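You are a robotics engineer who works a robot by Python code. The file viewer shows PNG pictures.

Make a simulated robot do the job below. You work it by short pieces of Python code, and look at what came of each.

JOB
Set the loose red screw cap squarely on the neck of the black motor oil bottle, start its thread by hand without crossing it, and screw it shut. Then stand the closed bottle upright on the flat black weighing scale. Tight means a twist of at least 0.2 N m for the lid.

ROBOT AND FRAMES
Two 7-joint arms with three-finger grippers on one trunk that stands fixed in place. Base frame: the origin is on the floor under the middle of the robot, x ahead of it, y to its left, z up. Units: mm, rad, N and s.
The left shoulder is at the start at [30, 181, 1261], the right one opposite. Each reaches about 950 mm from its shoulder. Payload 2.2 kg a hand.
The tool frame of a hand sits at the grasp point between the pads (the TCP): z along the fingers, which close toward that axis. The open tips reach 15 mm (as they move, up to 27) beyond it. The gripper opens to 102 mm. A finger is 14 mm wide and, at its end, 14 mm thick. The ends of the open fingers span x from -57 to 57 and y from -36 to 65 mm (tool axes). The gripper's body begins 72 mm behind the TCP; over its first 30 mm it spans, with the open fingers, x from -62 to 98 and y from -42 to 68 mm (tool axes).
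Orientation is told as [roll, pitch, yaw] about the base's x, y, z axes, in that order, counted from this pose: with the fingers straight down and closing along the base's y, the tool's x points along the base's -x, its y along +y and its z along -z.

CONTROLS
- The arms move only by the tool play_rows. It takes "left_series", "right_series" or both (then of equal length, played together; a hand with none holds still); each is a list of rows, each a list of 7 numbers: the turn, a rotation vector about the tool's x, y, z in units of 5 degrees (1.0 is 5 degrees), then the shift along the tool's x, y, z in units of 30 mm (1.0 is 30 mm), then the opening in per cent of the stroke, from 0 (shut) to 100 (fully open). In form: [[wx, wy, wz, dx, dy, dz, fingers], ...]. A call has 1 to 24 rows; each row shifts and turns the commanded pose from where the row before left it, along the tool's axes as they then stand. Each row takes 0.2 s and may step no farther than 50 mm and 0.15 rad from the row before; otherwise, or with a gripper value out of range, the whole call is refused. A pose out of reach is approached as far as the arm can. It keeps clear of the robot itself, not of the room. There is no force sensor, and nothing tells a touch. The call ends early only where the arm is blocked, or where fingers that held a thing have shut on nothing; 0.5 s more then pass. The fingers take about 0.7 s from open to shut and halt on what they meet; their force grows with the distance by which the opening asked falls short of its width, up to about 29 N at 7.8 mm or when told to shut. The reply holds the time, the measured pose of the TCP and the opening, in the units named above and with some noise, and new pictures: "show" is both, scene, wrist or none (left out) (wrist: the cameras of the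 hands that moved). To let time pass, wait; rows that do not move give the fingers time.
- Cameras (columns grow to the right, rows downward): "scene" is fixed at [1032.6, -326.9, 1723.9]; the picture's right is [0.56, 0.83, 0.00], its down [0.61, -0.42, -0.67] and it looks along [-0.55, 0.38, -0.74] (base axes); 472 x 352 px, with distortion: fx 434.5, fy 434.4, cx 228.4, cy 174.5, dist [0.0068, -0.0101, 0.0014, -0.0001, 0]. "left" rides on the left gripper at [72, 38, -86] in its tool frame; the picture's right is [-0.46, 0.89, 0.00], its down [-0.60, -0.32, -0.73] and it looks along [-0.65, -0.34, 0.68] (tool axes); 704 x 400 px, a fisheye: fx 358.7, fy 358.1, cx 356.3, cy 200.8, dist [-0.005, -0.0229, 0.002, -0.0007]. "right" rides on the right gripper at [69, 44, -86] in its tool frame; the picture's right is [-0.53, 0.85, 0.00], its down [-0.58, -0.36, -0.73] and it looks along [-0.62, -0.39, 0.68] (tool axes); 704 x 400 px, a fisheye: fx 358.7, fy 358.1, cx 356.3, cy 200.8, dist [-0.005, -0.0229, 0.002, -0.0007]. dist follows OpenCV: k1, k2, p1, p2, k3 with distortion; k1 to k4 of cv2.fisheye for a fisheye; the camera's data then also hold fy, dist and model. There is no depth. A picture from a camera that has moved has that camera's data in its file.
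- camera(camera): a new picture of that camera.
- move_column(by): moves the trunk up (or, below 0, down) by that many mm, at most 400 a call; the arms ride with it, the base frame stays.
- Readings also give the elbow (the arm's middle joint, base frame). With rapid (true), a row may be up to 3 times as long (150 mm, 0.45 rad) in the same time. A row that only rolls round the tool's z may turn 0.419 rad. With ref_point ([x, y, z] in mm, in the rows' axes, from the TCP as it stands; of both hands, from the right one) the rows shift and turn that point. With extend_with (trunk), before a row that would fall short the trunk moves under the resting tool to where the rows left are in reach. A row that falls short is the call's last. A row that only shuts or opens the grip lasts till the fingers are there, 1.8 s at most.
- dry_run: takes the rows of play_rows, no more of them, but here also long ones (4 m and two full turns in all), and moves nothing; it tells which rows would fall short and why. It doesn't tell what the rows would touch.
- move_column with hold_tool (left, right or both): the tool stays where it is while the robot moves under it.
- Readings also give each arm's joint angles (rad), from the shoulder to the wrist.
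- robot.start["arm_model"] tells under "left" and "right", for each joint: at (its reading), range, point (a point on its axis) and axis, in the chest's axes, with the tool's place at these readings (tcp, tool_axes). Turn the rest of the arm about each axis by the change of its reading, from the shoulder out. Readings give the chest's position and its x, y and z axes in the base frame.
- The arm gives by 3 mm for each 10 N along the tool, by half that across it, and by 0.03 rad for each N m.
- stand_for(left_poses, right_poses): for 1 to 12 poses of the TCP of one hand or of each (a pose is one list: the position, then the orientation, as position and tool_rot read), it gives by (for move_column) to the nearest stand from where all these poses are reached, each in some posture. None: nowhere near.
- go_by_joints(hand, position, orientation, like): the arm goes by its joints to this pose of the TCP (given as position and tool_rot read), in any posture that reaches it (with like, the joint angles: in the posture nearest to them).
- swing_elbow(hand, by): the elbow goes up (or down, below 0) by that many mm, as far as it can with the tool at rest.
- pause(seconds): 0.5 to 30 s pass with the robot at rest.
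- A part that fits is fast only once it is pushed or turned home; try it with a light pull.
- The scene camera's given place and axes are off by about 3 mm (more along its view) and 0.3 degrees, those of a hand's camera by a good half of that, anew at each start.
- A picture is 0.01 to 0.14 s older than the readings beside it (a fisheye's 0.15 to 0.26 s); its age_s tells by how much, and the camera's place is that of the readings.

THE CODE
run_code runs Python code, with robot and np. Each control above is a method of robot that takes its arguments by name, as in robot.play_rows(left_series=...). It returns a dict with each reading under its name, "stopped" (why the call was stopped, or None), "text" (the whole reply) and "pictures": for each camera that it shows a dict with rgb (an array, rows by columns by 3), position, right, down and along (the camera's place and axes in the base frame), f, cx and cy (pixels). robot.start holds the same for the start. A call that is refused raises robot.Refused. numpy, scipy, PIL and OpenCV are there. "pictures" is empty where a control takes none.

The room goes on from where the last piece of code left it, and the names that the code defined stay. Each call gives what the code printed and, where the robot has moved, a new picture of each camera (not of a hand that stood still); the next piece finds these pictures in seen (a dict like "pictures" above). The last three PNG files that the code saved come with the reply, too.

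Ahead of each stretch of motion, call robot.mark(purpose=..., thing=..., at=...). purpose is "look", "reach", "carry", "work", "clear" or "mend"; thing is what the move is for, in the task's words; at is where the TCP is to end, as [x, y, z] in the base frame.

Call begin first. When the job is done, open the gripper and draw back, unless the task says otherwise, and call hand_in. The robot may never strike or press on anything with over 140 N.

Request:
begin()

```text
The code runs in /workdir/runs/start0.
t: 0.0
left_position: [546.2, 168.4, 1328.2]
left_tool_rot: [0.001, 0.002, 0.0]
left_opening: 99.9
left_joint angles: [-0.218, 0.377, 0.044, 1.412, -0.347, 1.396, 0.295]
left_elbow: [205.6, 258.2, 1586.8]
right_position: [454.9, -195.7, 1320.1]
right_tool_rot: [-0.001, 0.001, -0.001]
right_opening: 99.7
right_joint angles: [-0.202, 0.082, 0.134, 1.712, -0.356, 1.302, 0.312]
right_elbow: [121.5, -289.0, 1605.5]
trunk travel left (down, up): [-345.0, 195.0]
chest position: [2.6, -0.5, 1258.6]
chest axes: [[1.0, 0.0, -0.0028], [0.0, 1.0, 0.0001], [0.0028, -0.0001, 1.0]]
at 0 s; pictures: scene, right, left
```

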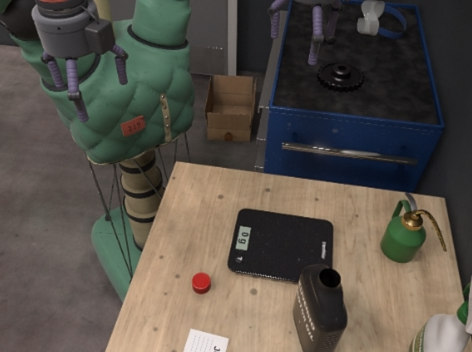

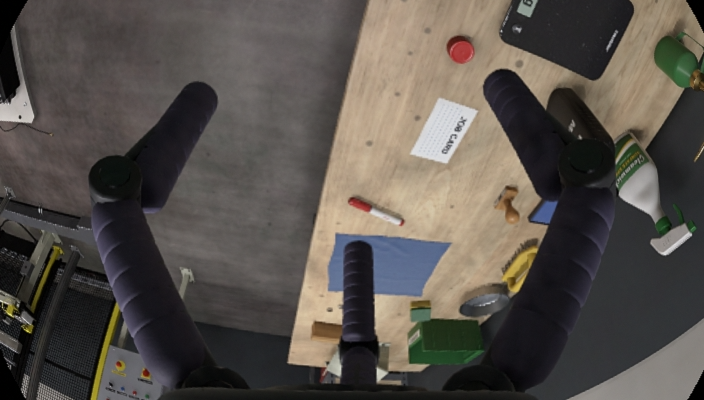

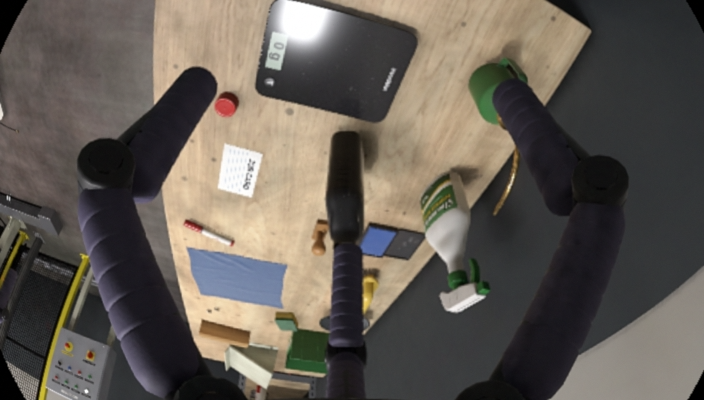

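```python
import json, cv2
from PIL import Image
s=robot.start
for k,v in s.items():
    if k!='pictures': print(k, v)
for k,p in s['pictures'].items():
    print(k,{a:(b if a!='rgb' else b.shape) for a,b in p.items()})
    Image.fromarray(p['rgb']).resize((p['rgb'].shape[1]*3,p['rgb'].shape[0]*3) if k=='scene' else (1408,800),Image.LANCZOS).save(f'{k}0.png')
print([a for a in dir(robot) if not a.startswith('_')])
```

```text
stopped None
text t: 0.0
left_position: [546.2, 168.4, 1328.2]
left_tool_rot: [0.001, 0.002, 0.0]
left_opening: 99.9
left_joint angles: [-0.218, 0.377, 0.044, 1.412, -0.347, 1.396, 0.295]
left_elbow: [205.6, 258.2, 1586.8]
right_position: [454.9, -195.7, 1320.1]
right_tool_rot: [-0.001, 0.001, -0.001]
right_opening: 99.7
right_joint angles: [-0.202, 0.082, 0.134, 1.712, -0.356, 1.302, 0.312]
right_elbow: [121.5, -289.0, 1605.5]
trunk travel left (down, up): [-345.0, 195.0]
chest position: [2.6, -0.5, 1258.6]
chest axes: [[1.0, 0.0, -0.0028], [0.0, 1.0, 0.0001], [0.0028, -0.0001, 1.0]]
t 0.0
left_position [546.2, 168.4, 1328.2]
left_tool_rot [0.001, 0.002, 0.0]
left_opening 99.9
left_joint angles [-0.218, 0.377, 0.044, 1.412, -0.347, 1.396, 0.295]
left_elbow [205.6, 258.2, 1586.8]
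right_position [454.9, -195.7, 1320.1]
right_tool_rot [-0.001, 0.001, -0.001]
right_opening 99.7
right_joint angles [-0.202, 0.082, 0.134, 1.712, -0.356, 1.302, 0.312]
right_elbow [121.5, -289.0, 1605.5]
trunk travel left (down, up) [-345.0, 195.0]
chest position [2.6, -0.5, 1258.6]
chest axes [[1.0, 0.0, -0.0028], [0.0, 1.0, 0.0001], [0.0028, -0.0001, 1.0]]
arm_model {'left': {'at': [-0.21869, 0.37751, 0.04363, 1.41127, -0.34715, 1.39714, 0.29426], 'range': [[-2.25147, 2.25147], [-1.46608, 2.05949], [-0.45379, 1.65806], [0.03491, 2.56563], [-2.86234, 2.86234], [-2.00713, 2.00713], [-3.00197, 3.00197]], 'point': [[26.9, 124.0, -155.9], [26.5, 181.4, 1.4], [93.3, 227.0, 170.2], [201.5, 257.6, 324.6], [315.3, 236.6, 341.3], [537.1, 169.5, 301.7], [537.4, 169.5, 231.7]], 'axis': [[-0.0026, 0.343, 0.9393], [0.218, 0.9169, -0.3342], [0.218, 0.9169, -0.3342], [0.218, 0.9169, -0.3342], [-0.9434, 0.2856, 0.1684], [0.29, 0.957, 0.0013], [-0.0046, 0.0001, 1.0]], 'slides': [False, False, False, False, False, False, False], 'tcp': [538.1, 169.5, 73.2], 'tool_axes': [[-1.0, -0.0001, -0.0046], [-0.0001, 1.0, -0.0001], [0.0046, -0.0001, -1.0]]}, 'right': {'at': [-0.20176, 0.08203, 0.13352, 1.71147, -0.35622, 1.30271, 0.31189], 'range': [[-2.25147, 2.25147], [-1.46608, 2.05949], [-0.45379, 1.65806], [0.03491, 2.56563], [-2.86234, 2.86234], [-2.00713, 2.00713], [-3.00197, 3.00197]], 'point': [[26.9, -123.7, -155.9], [26.5, -181.1, 1.4], [41.0, -242.1, 177.8], [116.1, -287.5, 347.5], [230.7, -264.5, 353.1], [446.6, -194.9, 291.8], [447.0, -194.9, 221.8]], 'axis': [[0.0026, 0.3428, -0.9394], [-0.2013, 0.9204, 0.3353], [-0.2013, 0.9204, 0.3353], [-0.2013, 0.9204, 0.3353], [0.919, 0.296, -0.2606], [-0.3069, 0.9517, -0.0015], [0.0046, 0.0, -1.0]], 'slides': [False, False, False, False, False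, False, False], 'tcp': [447.7, -195.0, 63.3], 'tool_axes': [[-1.0, 0.0, -0.0046], [0.0, 1.0, -0.0001], [0.0046, 0.0, -1.0]]}}
scene {'position': array([1032.6, -326.9, 1723.9]), 'right': array([0.5643, 0.8256, 0.    ]), 'down': array([ 0.6136, -0.4194, -0.6691]), 'along': array([-0.5523,  0.3776, -0.7432]), 'f': 434.5, 'cx': 228.4, 'cy': 174.5, 'fy': 434.4, 'dist': array([ 0.0068, -0.0101,  0.0014, -0.0001,  0.    ]), 'model': 'radial', 'age_s': 0.037, 'rgb': (352, 472, 3)}
right {'position': array([ 386.2, -151.4, 1404.6]), 'right': array([ 0.5345,  0.8451, -0.0013]), 'down': array([ 0.5777, -0.3643,  0.7304]), 'along': array([ 0.6169, -0.3912, -0.683 ]), 'f': 358.7, 'cx': 356.3, 'cy': 200.8, 'fy': 358.1, 'dist': array([-0.005 , -0.0229,  0.002 , -0.0007]), 'model': 'fisheye', 'age_s': 0.226, 'rgb': (400, 704, 3)}
left {'position': array([ 472.6,  208.7, 1413.8]), 'right': array([ 4.656e-01,  8.850e-01, -7.000e-04]), 'down': array([ 0.6043, -0.3173,  0.7308]), 'along': array([ 0.6466, -0.3407, -0.6825]), 'f': 358.7, 'cx': 356.3, 'cy': 200.8, 'fy': 358.1, 'dist': array([-0.005 , -0.0229,  0.002 , -0.0007]), 'model': 'fisheye', 'age_s': 0.208, 'rgb': (400, 704, 3)}
['Refused', 'start']
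at 0 s; pictures: scene0.png, right0.png, left0.png
```

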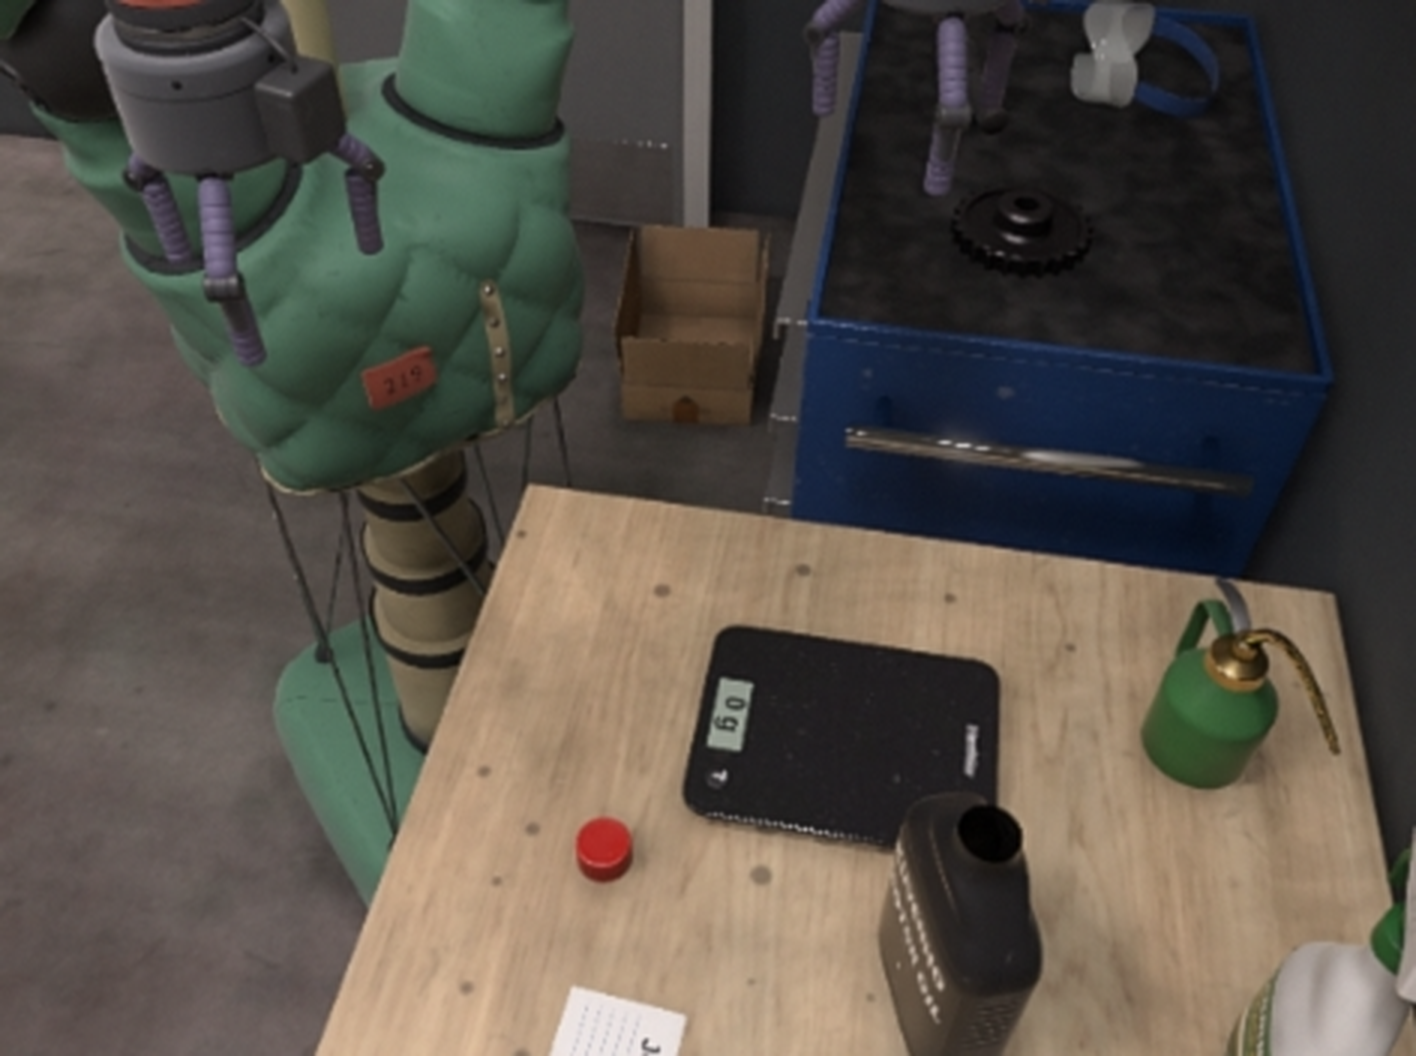

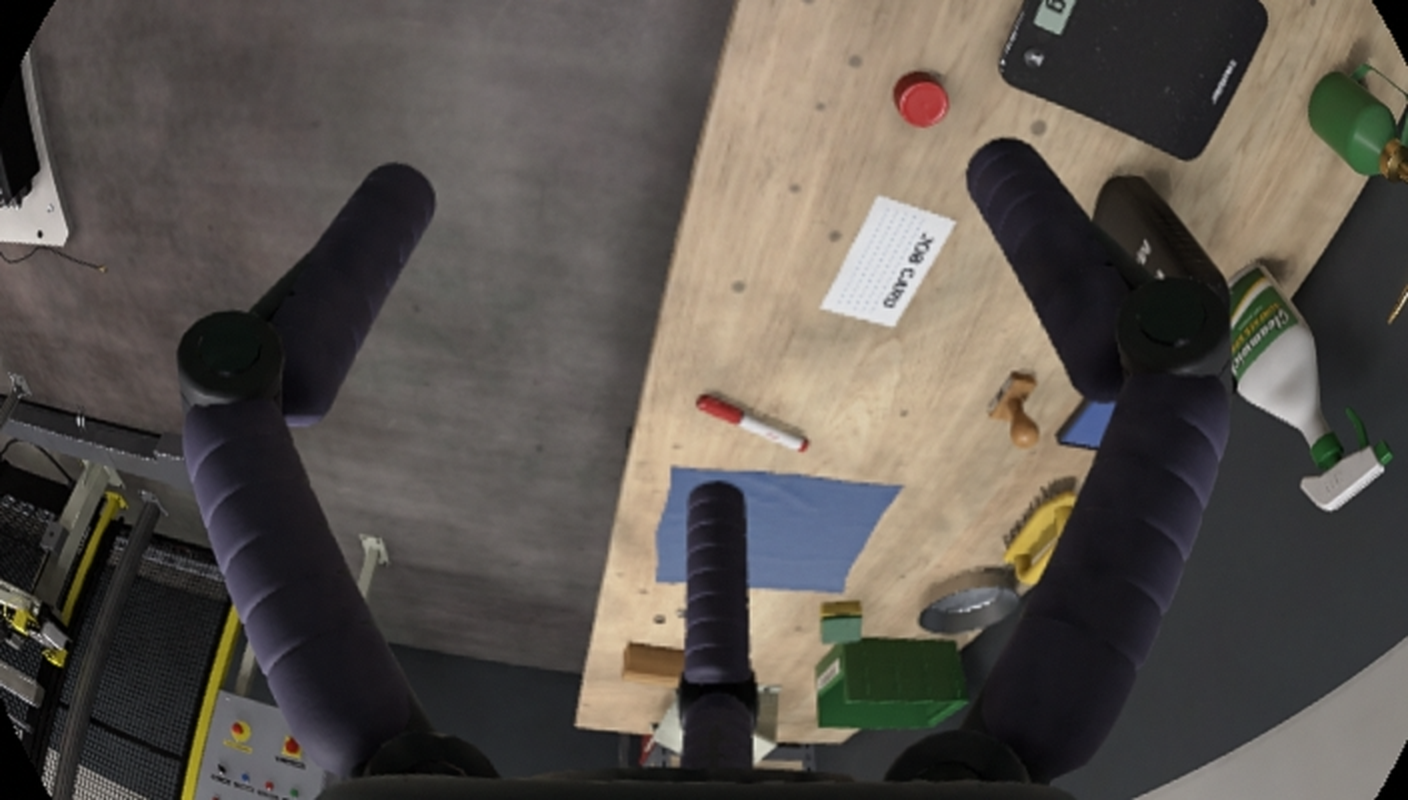

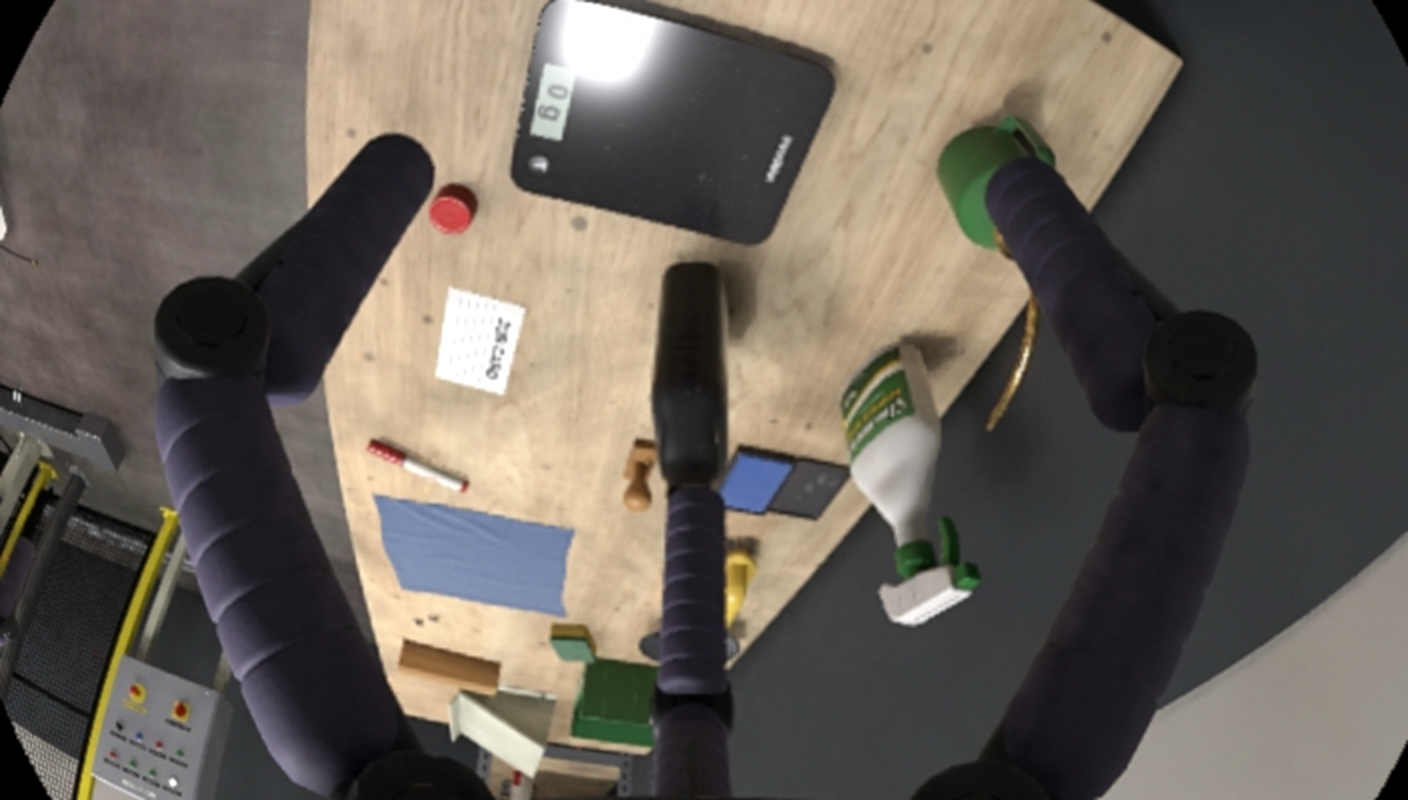

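```python
from scipy.spatial.transform import Rotation as Rot
from scipy.optimize import least_squares
np.set_printoptions(precision=2,suppress=True,linewidth=150)
def KD(p):
    K=np.array([[p['f'],0,p['cx']],[0,p.get('fy',p['f']),p['cy']],[0,0,1.]]); return K,np.array(p['dist'],float)
def Rc(p):
    M=np.array([p['right'],p['down'],p['along']],float)
    U,_,Vt=np.linalg.svd(M); return U@Vt
def ray(p,uv):
    K,D=KD(p); a=np.array(uv,float).reshape(-1,1,2)
    n=(cv2.fisheye.undistortPoints(a,K,D) if p['model']=='fisheye' else cv2.undistortPoints(a,K,D)).reshape(-1,2)
    d=np.c_[n,np.ones(len(n))]@Rc(p); d/=np.linalg.norm(d,axis=1)[:,None]
    return d if np.ndim(uv)>1 else d[0]
def proj(p,X):
    K,D=KD(p); X=np.array(X,float); c=(X.reshape(-1,3)-p['position'])@Rc(p).T
    if p['model']=='fisheye':
        r=np.hypot(c[:,0],c[:,1]); th=np.arctan2(r,c[:,2]); td=th*(1+D[0]*th**2+D[1]*th**4+D[2]*th**6+D[3]*th**8)
        uv=np.c_[K[0,0]*td*c[:,0]/np.maximum(r,1e-9)+K[0,2],K[1,1]*td*c[:,1]/np.maximum(r,1e-9)+K[1,2]]
    else:
        uv=cv2.projectPoints(c.reshape(-1,1,3),np.zeros(3),np.zeros(3),K,D)[0].reshape(-1,2)
    return uv if X.ndim>1 else uv[0]
def tri(*obs):
    A=np.zeros((3,3));b=np.zeros(3)
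    for p,uv in obs:
        d=ray(p,uv);M=np.eye(3)-np.outer(d,d);A+=M;b+=M@p['position']
    X=np.linalg.solve(A,b)
    return X,[np.round(proj(p,X)-uv,1) for p,uv in obs]
def onz(p,uv,z):
    d=ray(p,uv); 
    if d.ndim>1: return p['position']+d*((z-p['position'][2])/d[:,2])[:,None]
    return p['position']+d*(z-p['position'][2])/d[2]
def avgpic(cam,n=6):
    ps=[robot.camera(camera=cam)['pictures'][cam] for _ in range(n)]
    p=dict(ps[0]); p['rgb']=np.mean([q['rgb'].astype(float) for q in ps],0)
    for k in ['position','right','down','along']: p[k]=np.mean([q[k] for q in ps],0)
    return p
def crop(p,box,name,sc=6,gamma=1.0,pts=None,grid=10):
    x0,y0,x1,y1=box
    im=np.clip(p['rgb'].astype(float),0,255)
    im=(255*(im/255)**gamma).astype(np.uint8)[y0:y1,x0:x1]
    im=cv2.resize(im,None,fx=sc,fy=sc,interpolation=cv2.INTER_CUBIC)
    if grid:
        for x in range((x0+grid-1)//grid*grid,x1,grid):
            X=int((x-x0+.5)*sc); cv2.line(im,(X,0),(X,8),(0,255,255),1); cv2.putText(im,str(x),(X-12,20),0,0.35,(0,255,255),1)
        for y in range((y0+grid-1)//grid*grid,y1,grid):
            Y=int((y-y0+.5)*sc); cv2.line(im,(0,Y),(8,Y),(0,255,255),1); cv2.putText(im,str(y),(10,Y+4),0,0.35,(0,255,255),1)
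    if pts is not None:
        for q in np.array(pts).reshape(-1,2):
            cv2.circle(im,(int(round((q[0]-x0+.5)*sc)),int(round((q[1]-y0+.5)*sc))),1,(0,255,0),-1)
    Image.fromarray(im).save(name)
S0=avgpic('scene');L0=avgpic('left');R0=avgpic('right')
crop(S0,(170,190,380,352),'a.png',6,0.6)
crop(L0,(190,0,440,270),'b.png',4,0.6)
crop(R0,(400,0,680,200),'c.png',5,0.6)
```

```text
at 0 s; pictures: a.png, b.png, c.png
```

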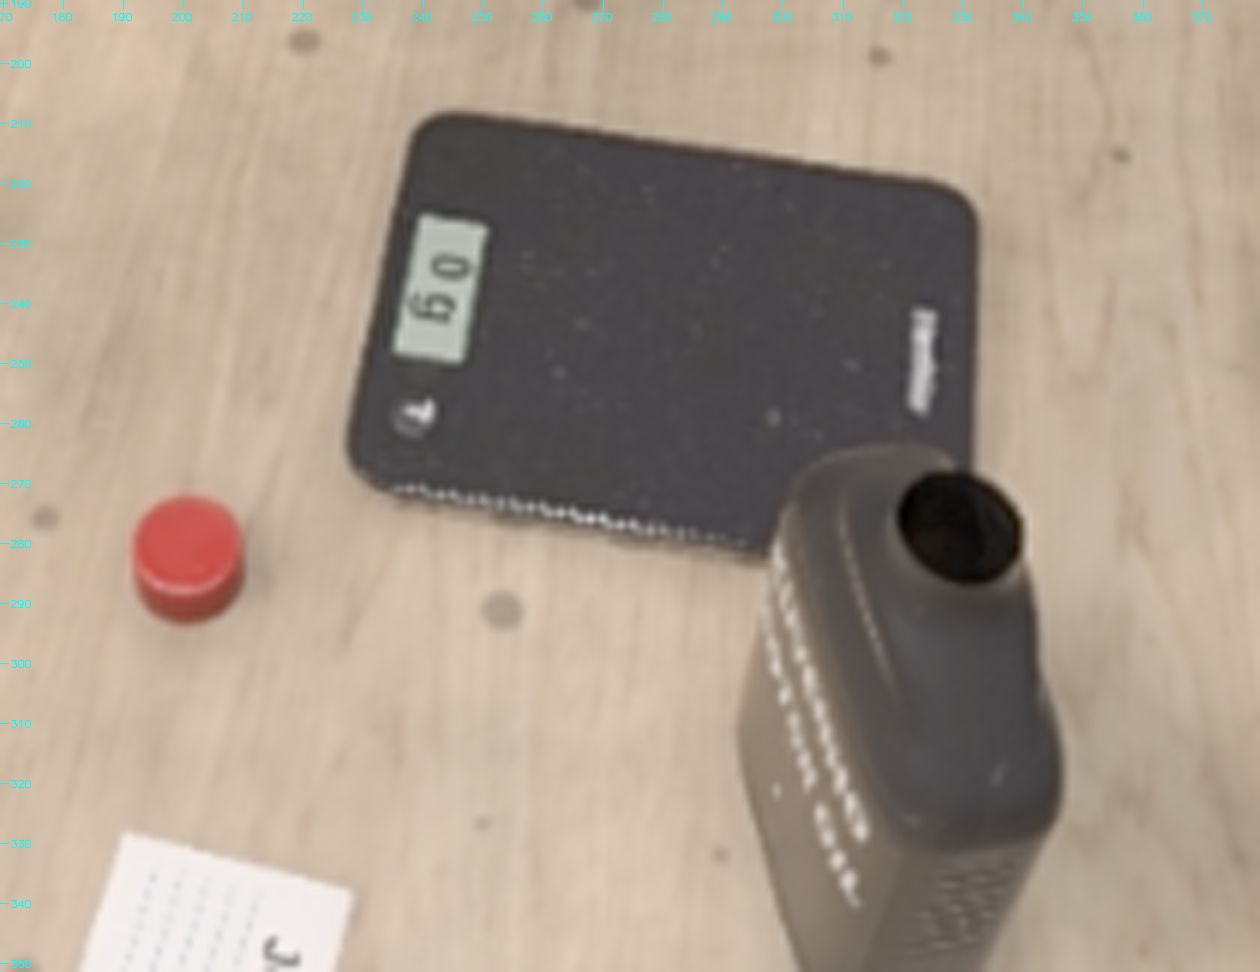

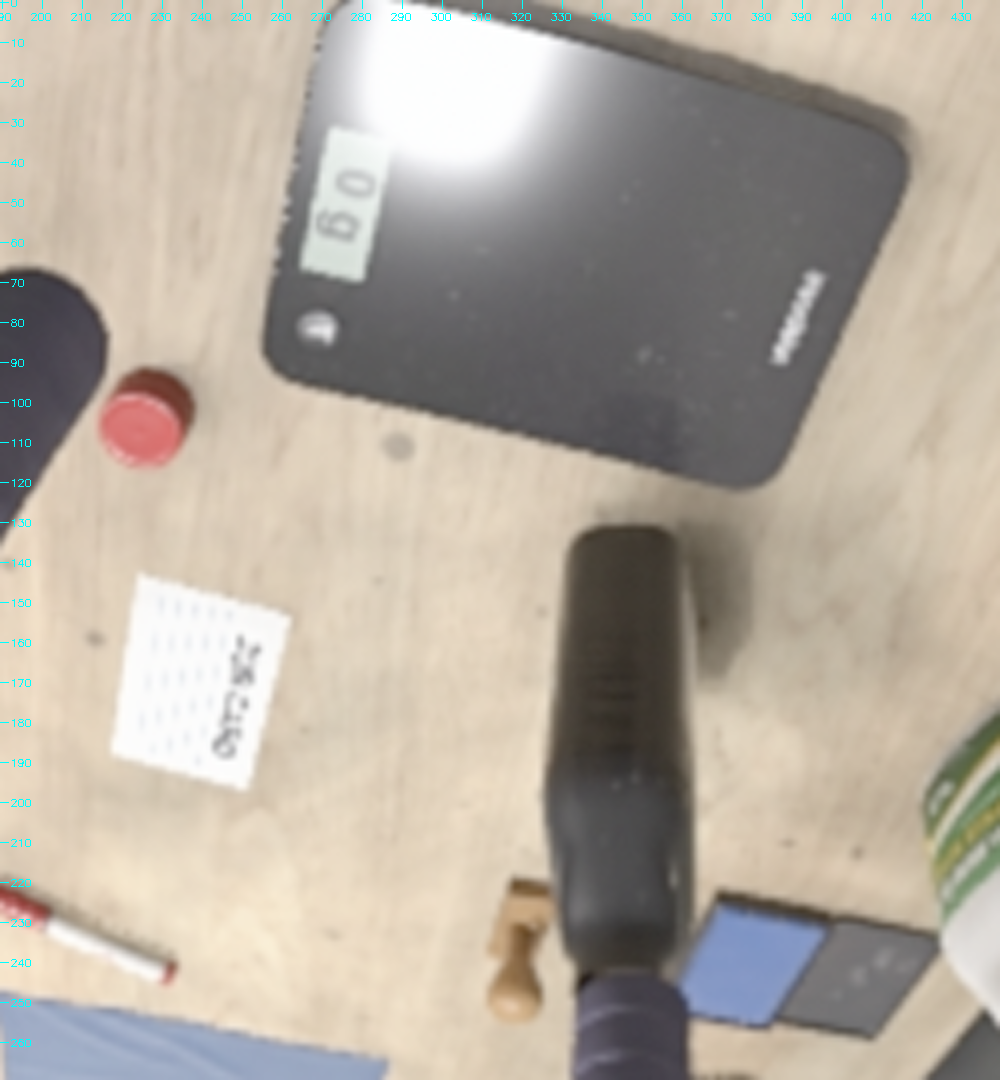

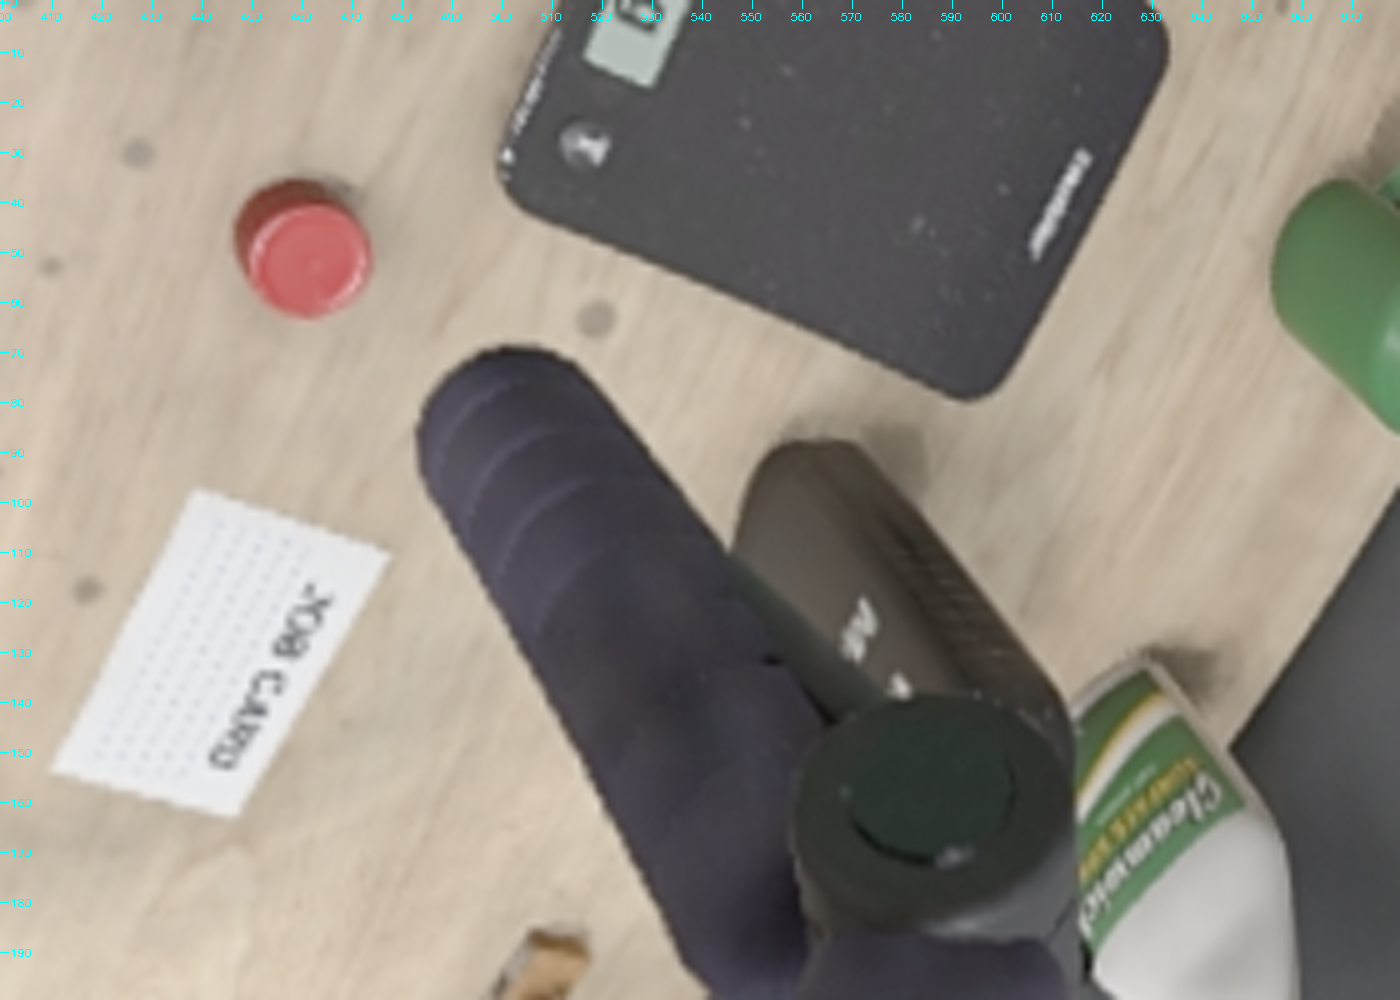

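```python
fs=lambda X,Y:(170+X/6-.5,190+Y/6-.5)
fl=lambda X,Y:(190+X/4-.5,Y/4-.5)
fr=lambda X,Y:(400+X/5-.5,Y/5-.5)
F={'knot':(fs(502,611),fl(398,446),fr(596,319)),
'card1':(fs(124,831),fl(139,574),fr(196,489)),
'card2':(fs(354,891),fl(292,616),fr(393,554)),
'captop':(fs(188,543),fl(141,428),fr(310,261)),
'disp1':(fs(391,354),fl(299,270),fr(584,64)),
'disp2':(fs(465,364),fl(363,284),fr(652,89)),
'tare':(fs(414,416),fl(317,329),fr(585,145)),
'speck':(fs(774,416),fl(644,354),fr(918,224)),
'logo1':(fs(926,309),fl(815,272),fr(1083,152)),
'logo2':(fs(918,414),fl(780,364),fr(1036,258)),
}
for k,(a,b,c) in F.items():
    print(k,tri((S0,a),(L0,b),(R0,c)))
```

```text
knot (array([711.77, -46.83, 893.58]), [array([-0.5, -0.2]), array([0.8, 0.1]), array([-0.2,  0.1])])
card1 (array([ 705.72, -194.78,  896.87]), [array([-0.6, -0.3]), array([0.8, 0.3]), array([-0.2, -0.2])])
card2 (array([ 763.81, -144.37,  896.87]), [array([-0.6, -0.3]), array([0.8, 0.1]), array([-0.2,  0.1])])
captop (array([ 638.3 , -127.86,  913.82]), [array([-0.7, -0.2]), array([1. , 0.6]), array([-0.1, -0.5])])
disp1 (array([615.27, -25.48, 912.69]), [array([-0.2, -0.4]), array([1. , 0.6]), array([-0.8, -0.4])])
disp2 (array([633.13,  -6.72, 912.05]), [array([-0.7, -0.3]), array([1.2, 0. ]), array([-0.2,  0.3])])
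tare (array([640.69, -34.27, 912.67]), [array([-0.6, -0.4]), array([1.2, 0.5]), array([-0.5, -0.2])])
speck (array([713.63,  72.04, 912.15]), [array([-0.3, -0.1]), array([0.5, 0. ]), array([-0.1,  0.1])])
logo1 (array([710.95, 147.13, 912.21]), [array([-0.4,  0.1]), array([0.4, 0. ]), array([0.1, 0.1])])
logo2 (array([742.52, 116.58, 912.28]), [array([ 0.5, -0.3]), array([-0.1,  0.4]), array([-0.6, -0.4])])
at 0 s; pictures: none, as the robot has not moved
```

```python
def ortho(p,z,xr=(350,1150),yr=(-450,550),res=1.0,gamma=.7):
    xs=np.arange(xr[1],xr[0],-res);ys=np.arange(yr[1],yr[0],-res)
    XX,YY=np.meshgrid(xs,ys,indexing='ij')
    P=np.c_[XX.ravel(),YY.ravel(),np.full(XX.size,z)]
    uv=proj(p,P).reshape(XX.shape+(2,)).astype(np.float32)
    im=cv2.remap((255*(p['rgb']/255.)**gamma).astype(np.uint8),uv[...,0],uv[...,1],cv2.INTER_CUBIC)
    st=100 if xr[1]-xr[0]>300 else 10
    for x in range(int(np.ceil(xr[0]/st)*st),int(xr[1]),st):
        r=int((xr[1]-x)/res);cv2.line(im,(0,r),(im.shape[1],r),(0,200,255),1);cv2.putText(im,str(x),(2,r-2),0,.4,(0,255,255),1)
    for y in range(int(np.ceil(yr[0]/st)*st),int(yr[1]),st):
        c=int((yr[1]-y)/res);cv2.line(im,(c,0),(c,im.shape[0]),(0,200,255),1);cv2.putText(im,str(y),(c+2,12),0,.4,(0,255,255),1)
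    return im
Image.fromarray(ortho(S0,895)).save('a.png');Image.fromarray(ortho(L0,895)).save('b.png');Image.fromarray(ortho(R0,895)).save('c.png')
for z in range(1060,1160,10):
    X=onz(S0,fs(960,527),z);print(z,X,proj(L0,X),proj(R0,X))
print(onz(L0,[fl(570,540),fl(675,535),fl(622,526)],895))
```

```text
1060 [ 829.13   19.57 1060.  ] [355.54 212.07] [608.87 162.42]
1070 [ 832.2    14.35 1070.  ] [353.39 219.38] [609.06 169.42]
1080 [ 835.26    9.13 1080.  ] [351.21 226.76] [609.19 176.54]
1090 [ 838.33    3.91 1090.  ] [349.02 234.21] [609.25 183.78]
1100 [ 841.39   -1.31 1100.  ] [346.81 241.7 ] [609.25 191.13]
1110 [ 844.46   -6.53 1110.  ] [344.59 249.25] [609.17 198.59]
1120 [ 847.52  -11.75 1120.  ] [342.35 256.84] [609.02 206.16]
1130 [ 850.59  -16.96 1130.  ] [340.1  264.46] [608.79 213.84]
1140 [ 853.65  -22.18 1140.  ] [337.84 272.1 ] [608.48 221.61]
1150 [ 856.72  -27.4  1150.  ] [335.58 279.77] [608.09 229.48]
[[789.88  -7.73 895.  ]
 [809.44  35.   895.  ]
 [794.06  16.54 895.  ]]
at 0 s; pictures: a.png, b.png, c.png
```

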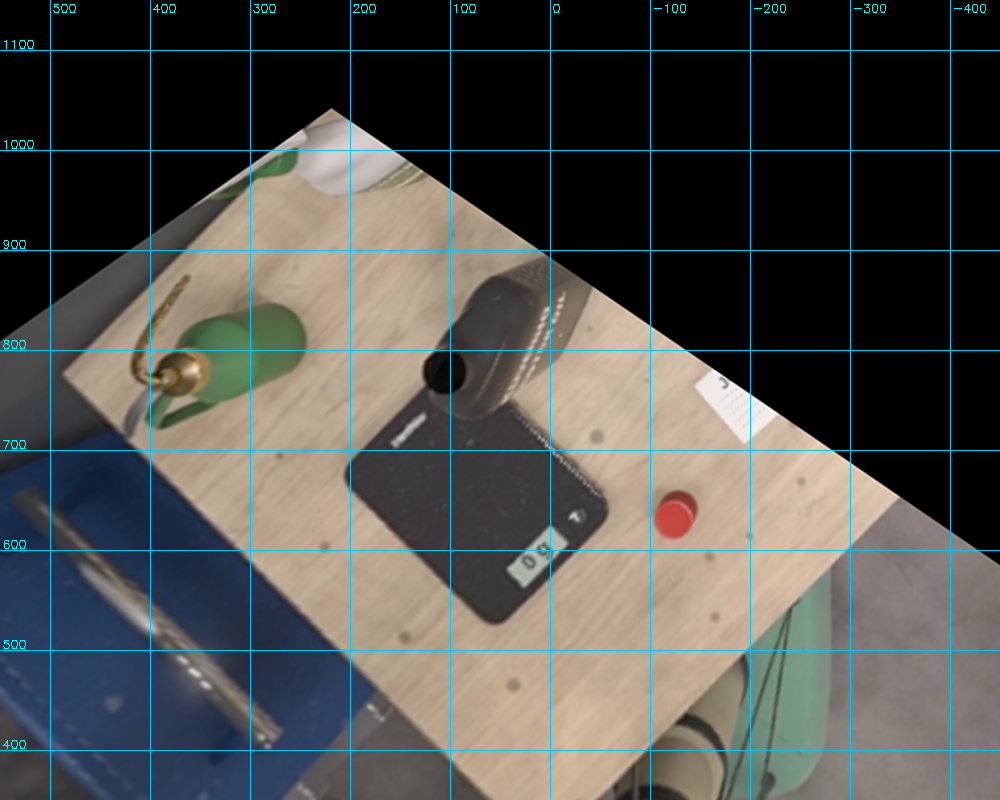

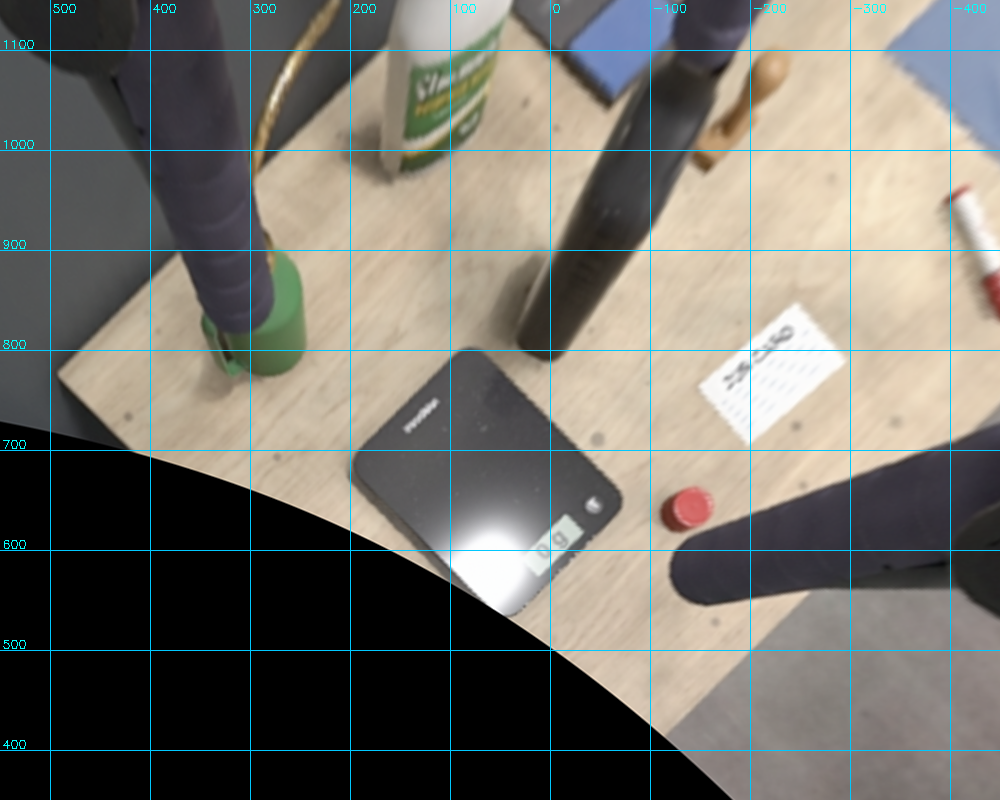

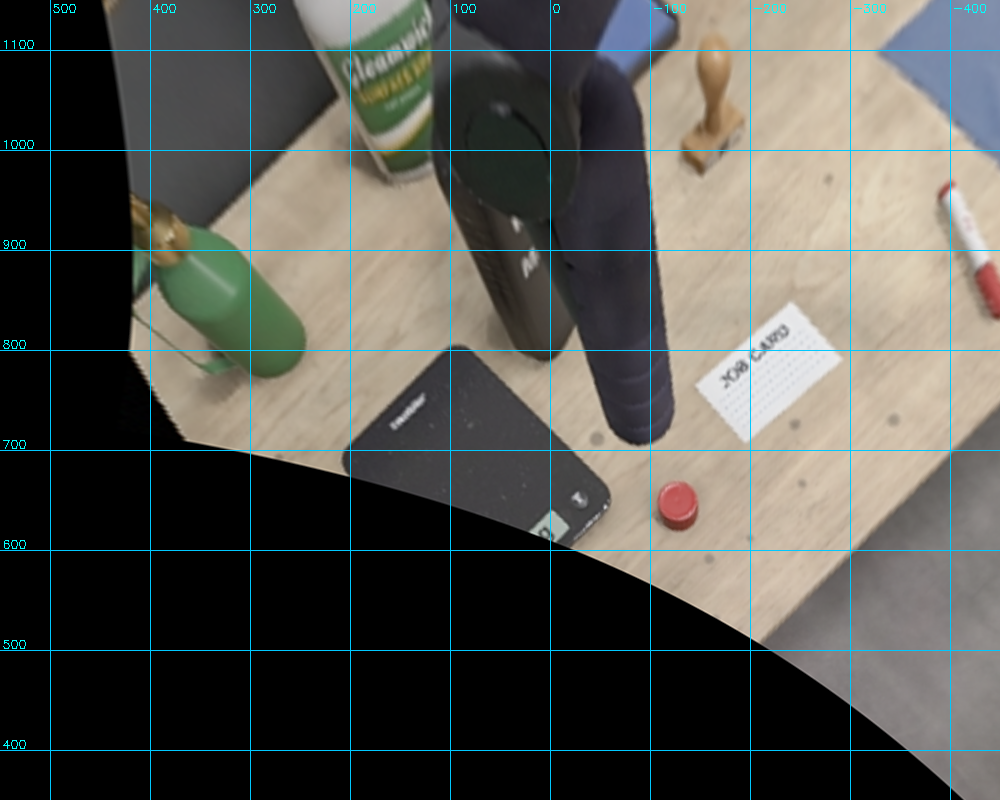

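```python
for h in ['right','left']:
    for P in ([843,-5,1115],[740,-60,1115],[700,-100,1115],[640,-128,925]):
        try: print(h,P,robot.stand_for(**{h+'_poses':[P+[0,0,0]]})['text'])
        except Exception as e: print(e)
crop(S0,(20,0,150,130),'a.png',8,0.7)
crop(S0,(250,0,360,80),'b.png',8,0.7)
crop(S0,(280,250,360,352),'c.png',10,0.5)
```

```text
right [843, -5, 1115] by: None
right [740, -60, 1115] by: None
right [700, -100, 1115] by: 0.0
right [640, -128, 925] by: -100.0
left [843, -5, 1115] by: None
left [740, -60, 1115] by: None
left [700, -100, 1115] by: None
left [640, -128, 925] by: -100.0
at 0 s; pictures: scene, a.png, b.png, c.png
```

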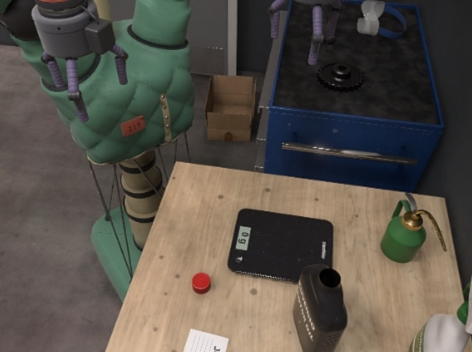

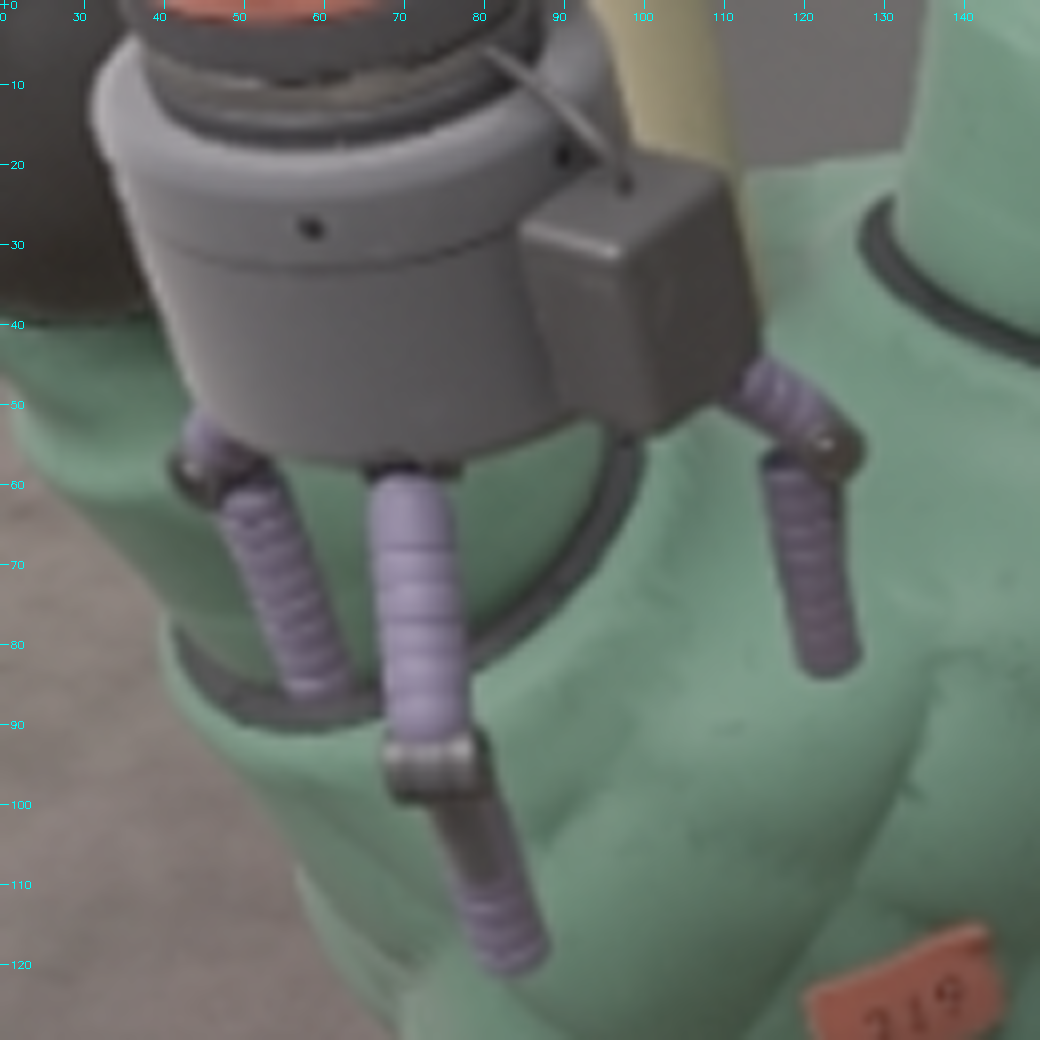

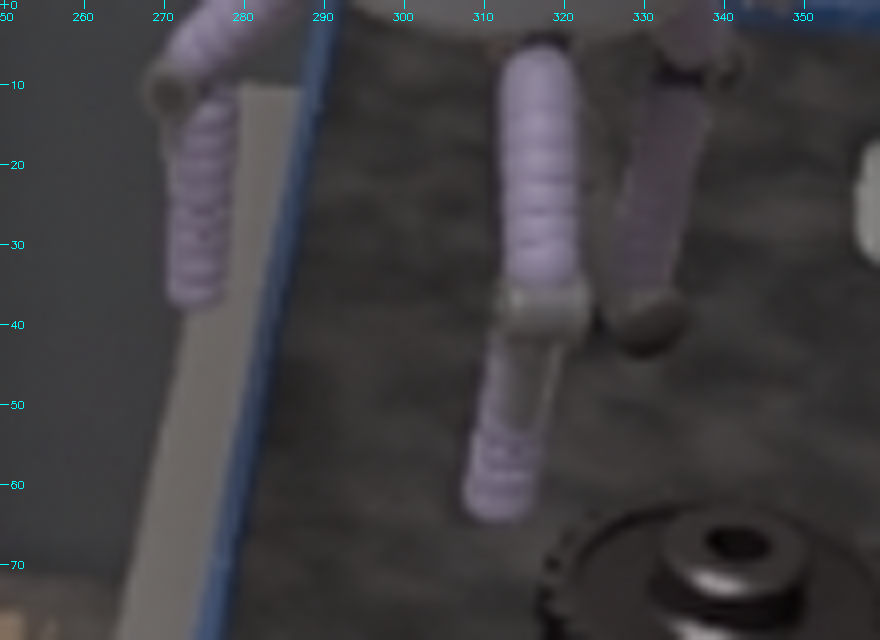

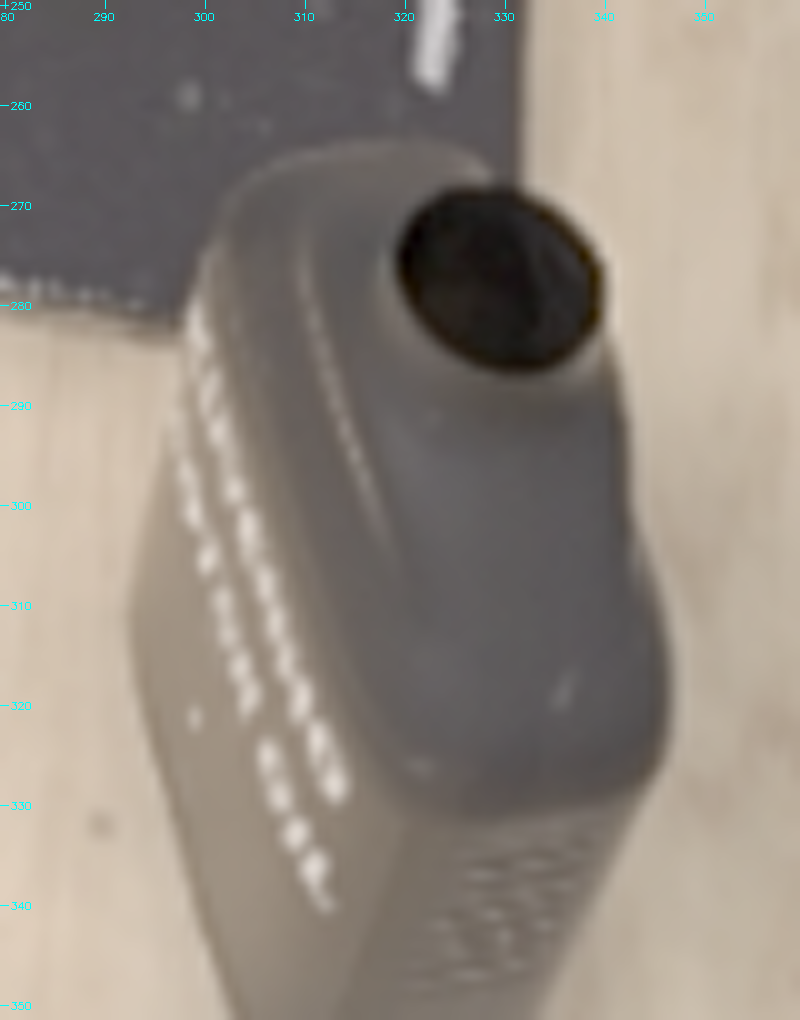

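```python
g=lambda X,Y:(280+X/10-.5,250+Y/10-.5)
E=onz(S0,[g(135,690),g(165,800),g(195,900),g(228,1005)],896);print(E,np.degrees(np.arctan2(*(E[-1]-E[0])[1::-1])))
def rrect(c,yaw,a,b,r,z,n=6):
    P=[]
    for sx,sy,a0 in [(1,1,0),(-1,1,90),(-1,-1,180),(1,-1,270)]:
        for t in np.radians(np.linspace(a0,a0+90,n)):
            P.append([sx*(a/2-r)+r*np.cos(t),sy*(b/2-r)+r*np.sin(t)])
    P=np.array(P+P[:1]);Q=[]
    for p,q in zip(P[:-1],P[1:]):
        m=max(1,int(np.linalg.norm(q-p)/3));Q+= [p+(q-p)*i/m for i in range(m)]
    Q=np.array(Q);cs,sn=np.cos(np.radians(yaw)),np.sin(np.radians(yaw))
    return np.c_[Q@np.array([[cs,sn],[-sn,cs]])+c[:2],np.full(len(Q),z)]
def circ(c,r,z=None,n=48):
    t=np.linspace(0,2*np.pi,n,endpoint=False);return np.c_[c[0]+r*np.cos(t),c[1]+r*np.sin(t),np.full(n,c[2] if z is None else z)]
c=np.array([843.5,-7]);yaw=-25
M=np.vstack([rrect(c,yaw,108,49,14,896),rrect(c,yaw,108,49,14,1050),circ(c,16.5,1110)])
crop(S0,(280,250,360,352),'a.png',9,0.5,proj(S0,M))
crop(L0,(300,120,390,270),'b.png',6,0.5,proj(L0,M))
crop(R0,(530,70,640,210),'c.png',6,0.5,proj(R0,M))
```

```text
[[804.61 -16.68 896.  ]
 [824.84 -26.14 896.  ]
 [842.93 -34.03 896.  ]
 [861.49 -41.82 896.  ]] -23.84508122246939
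at 0 s; pictures: a.png, b.png, c.png
```

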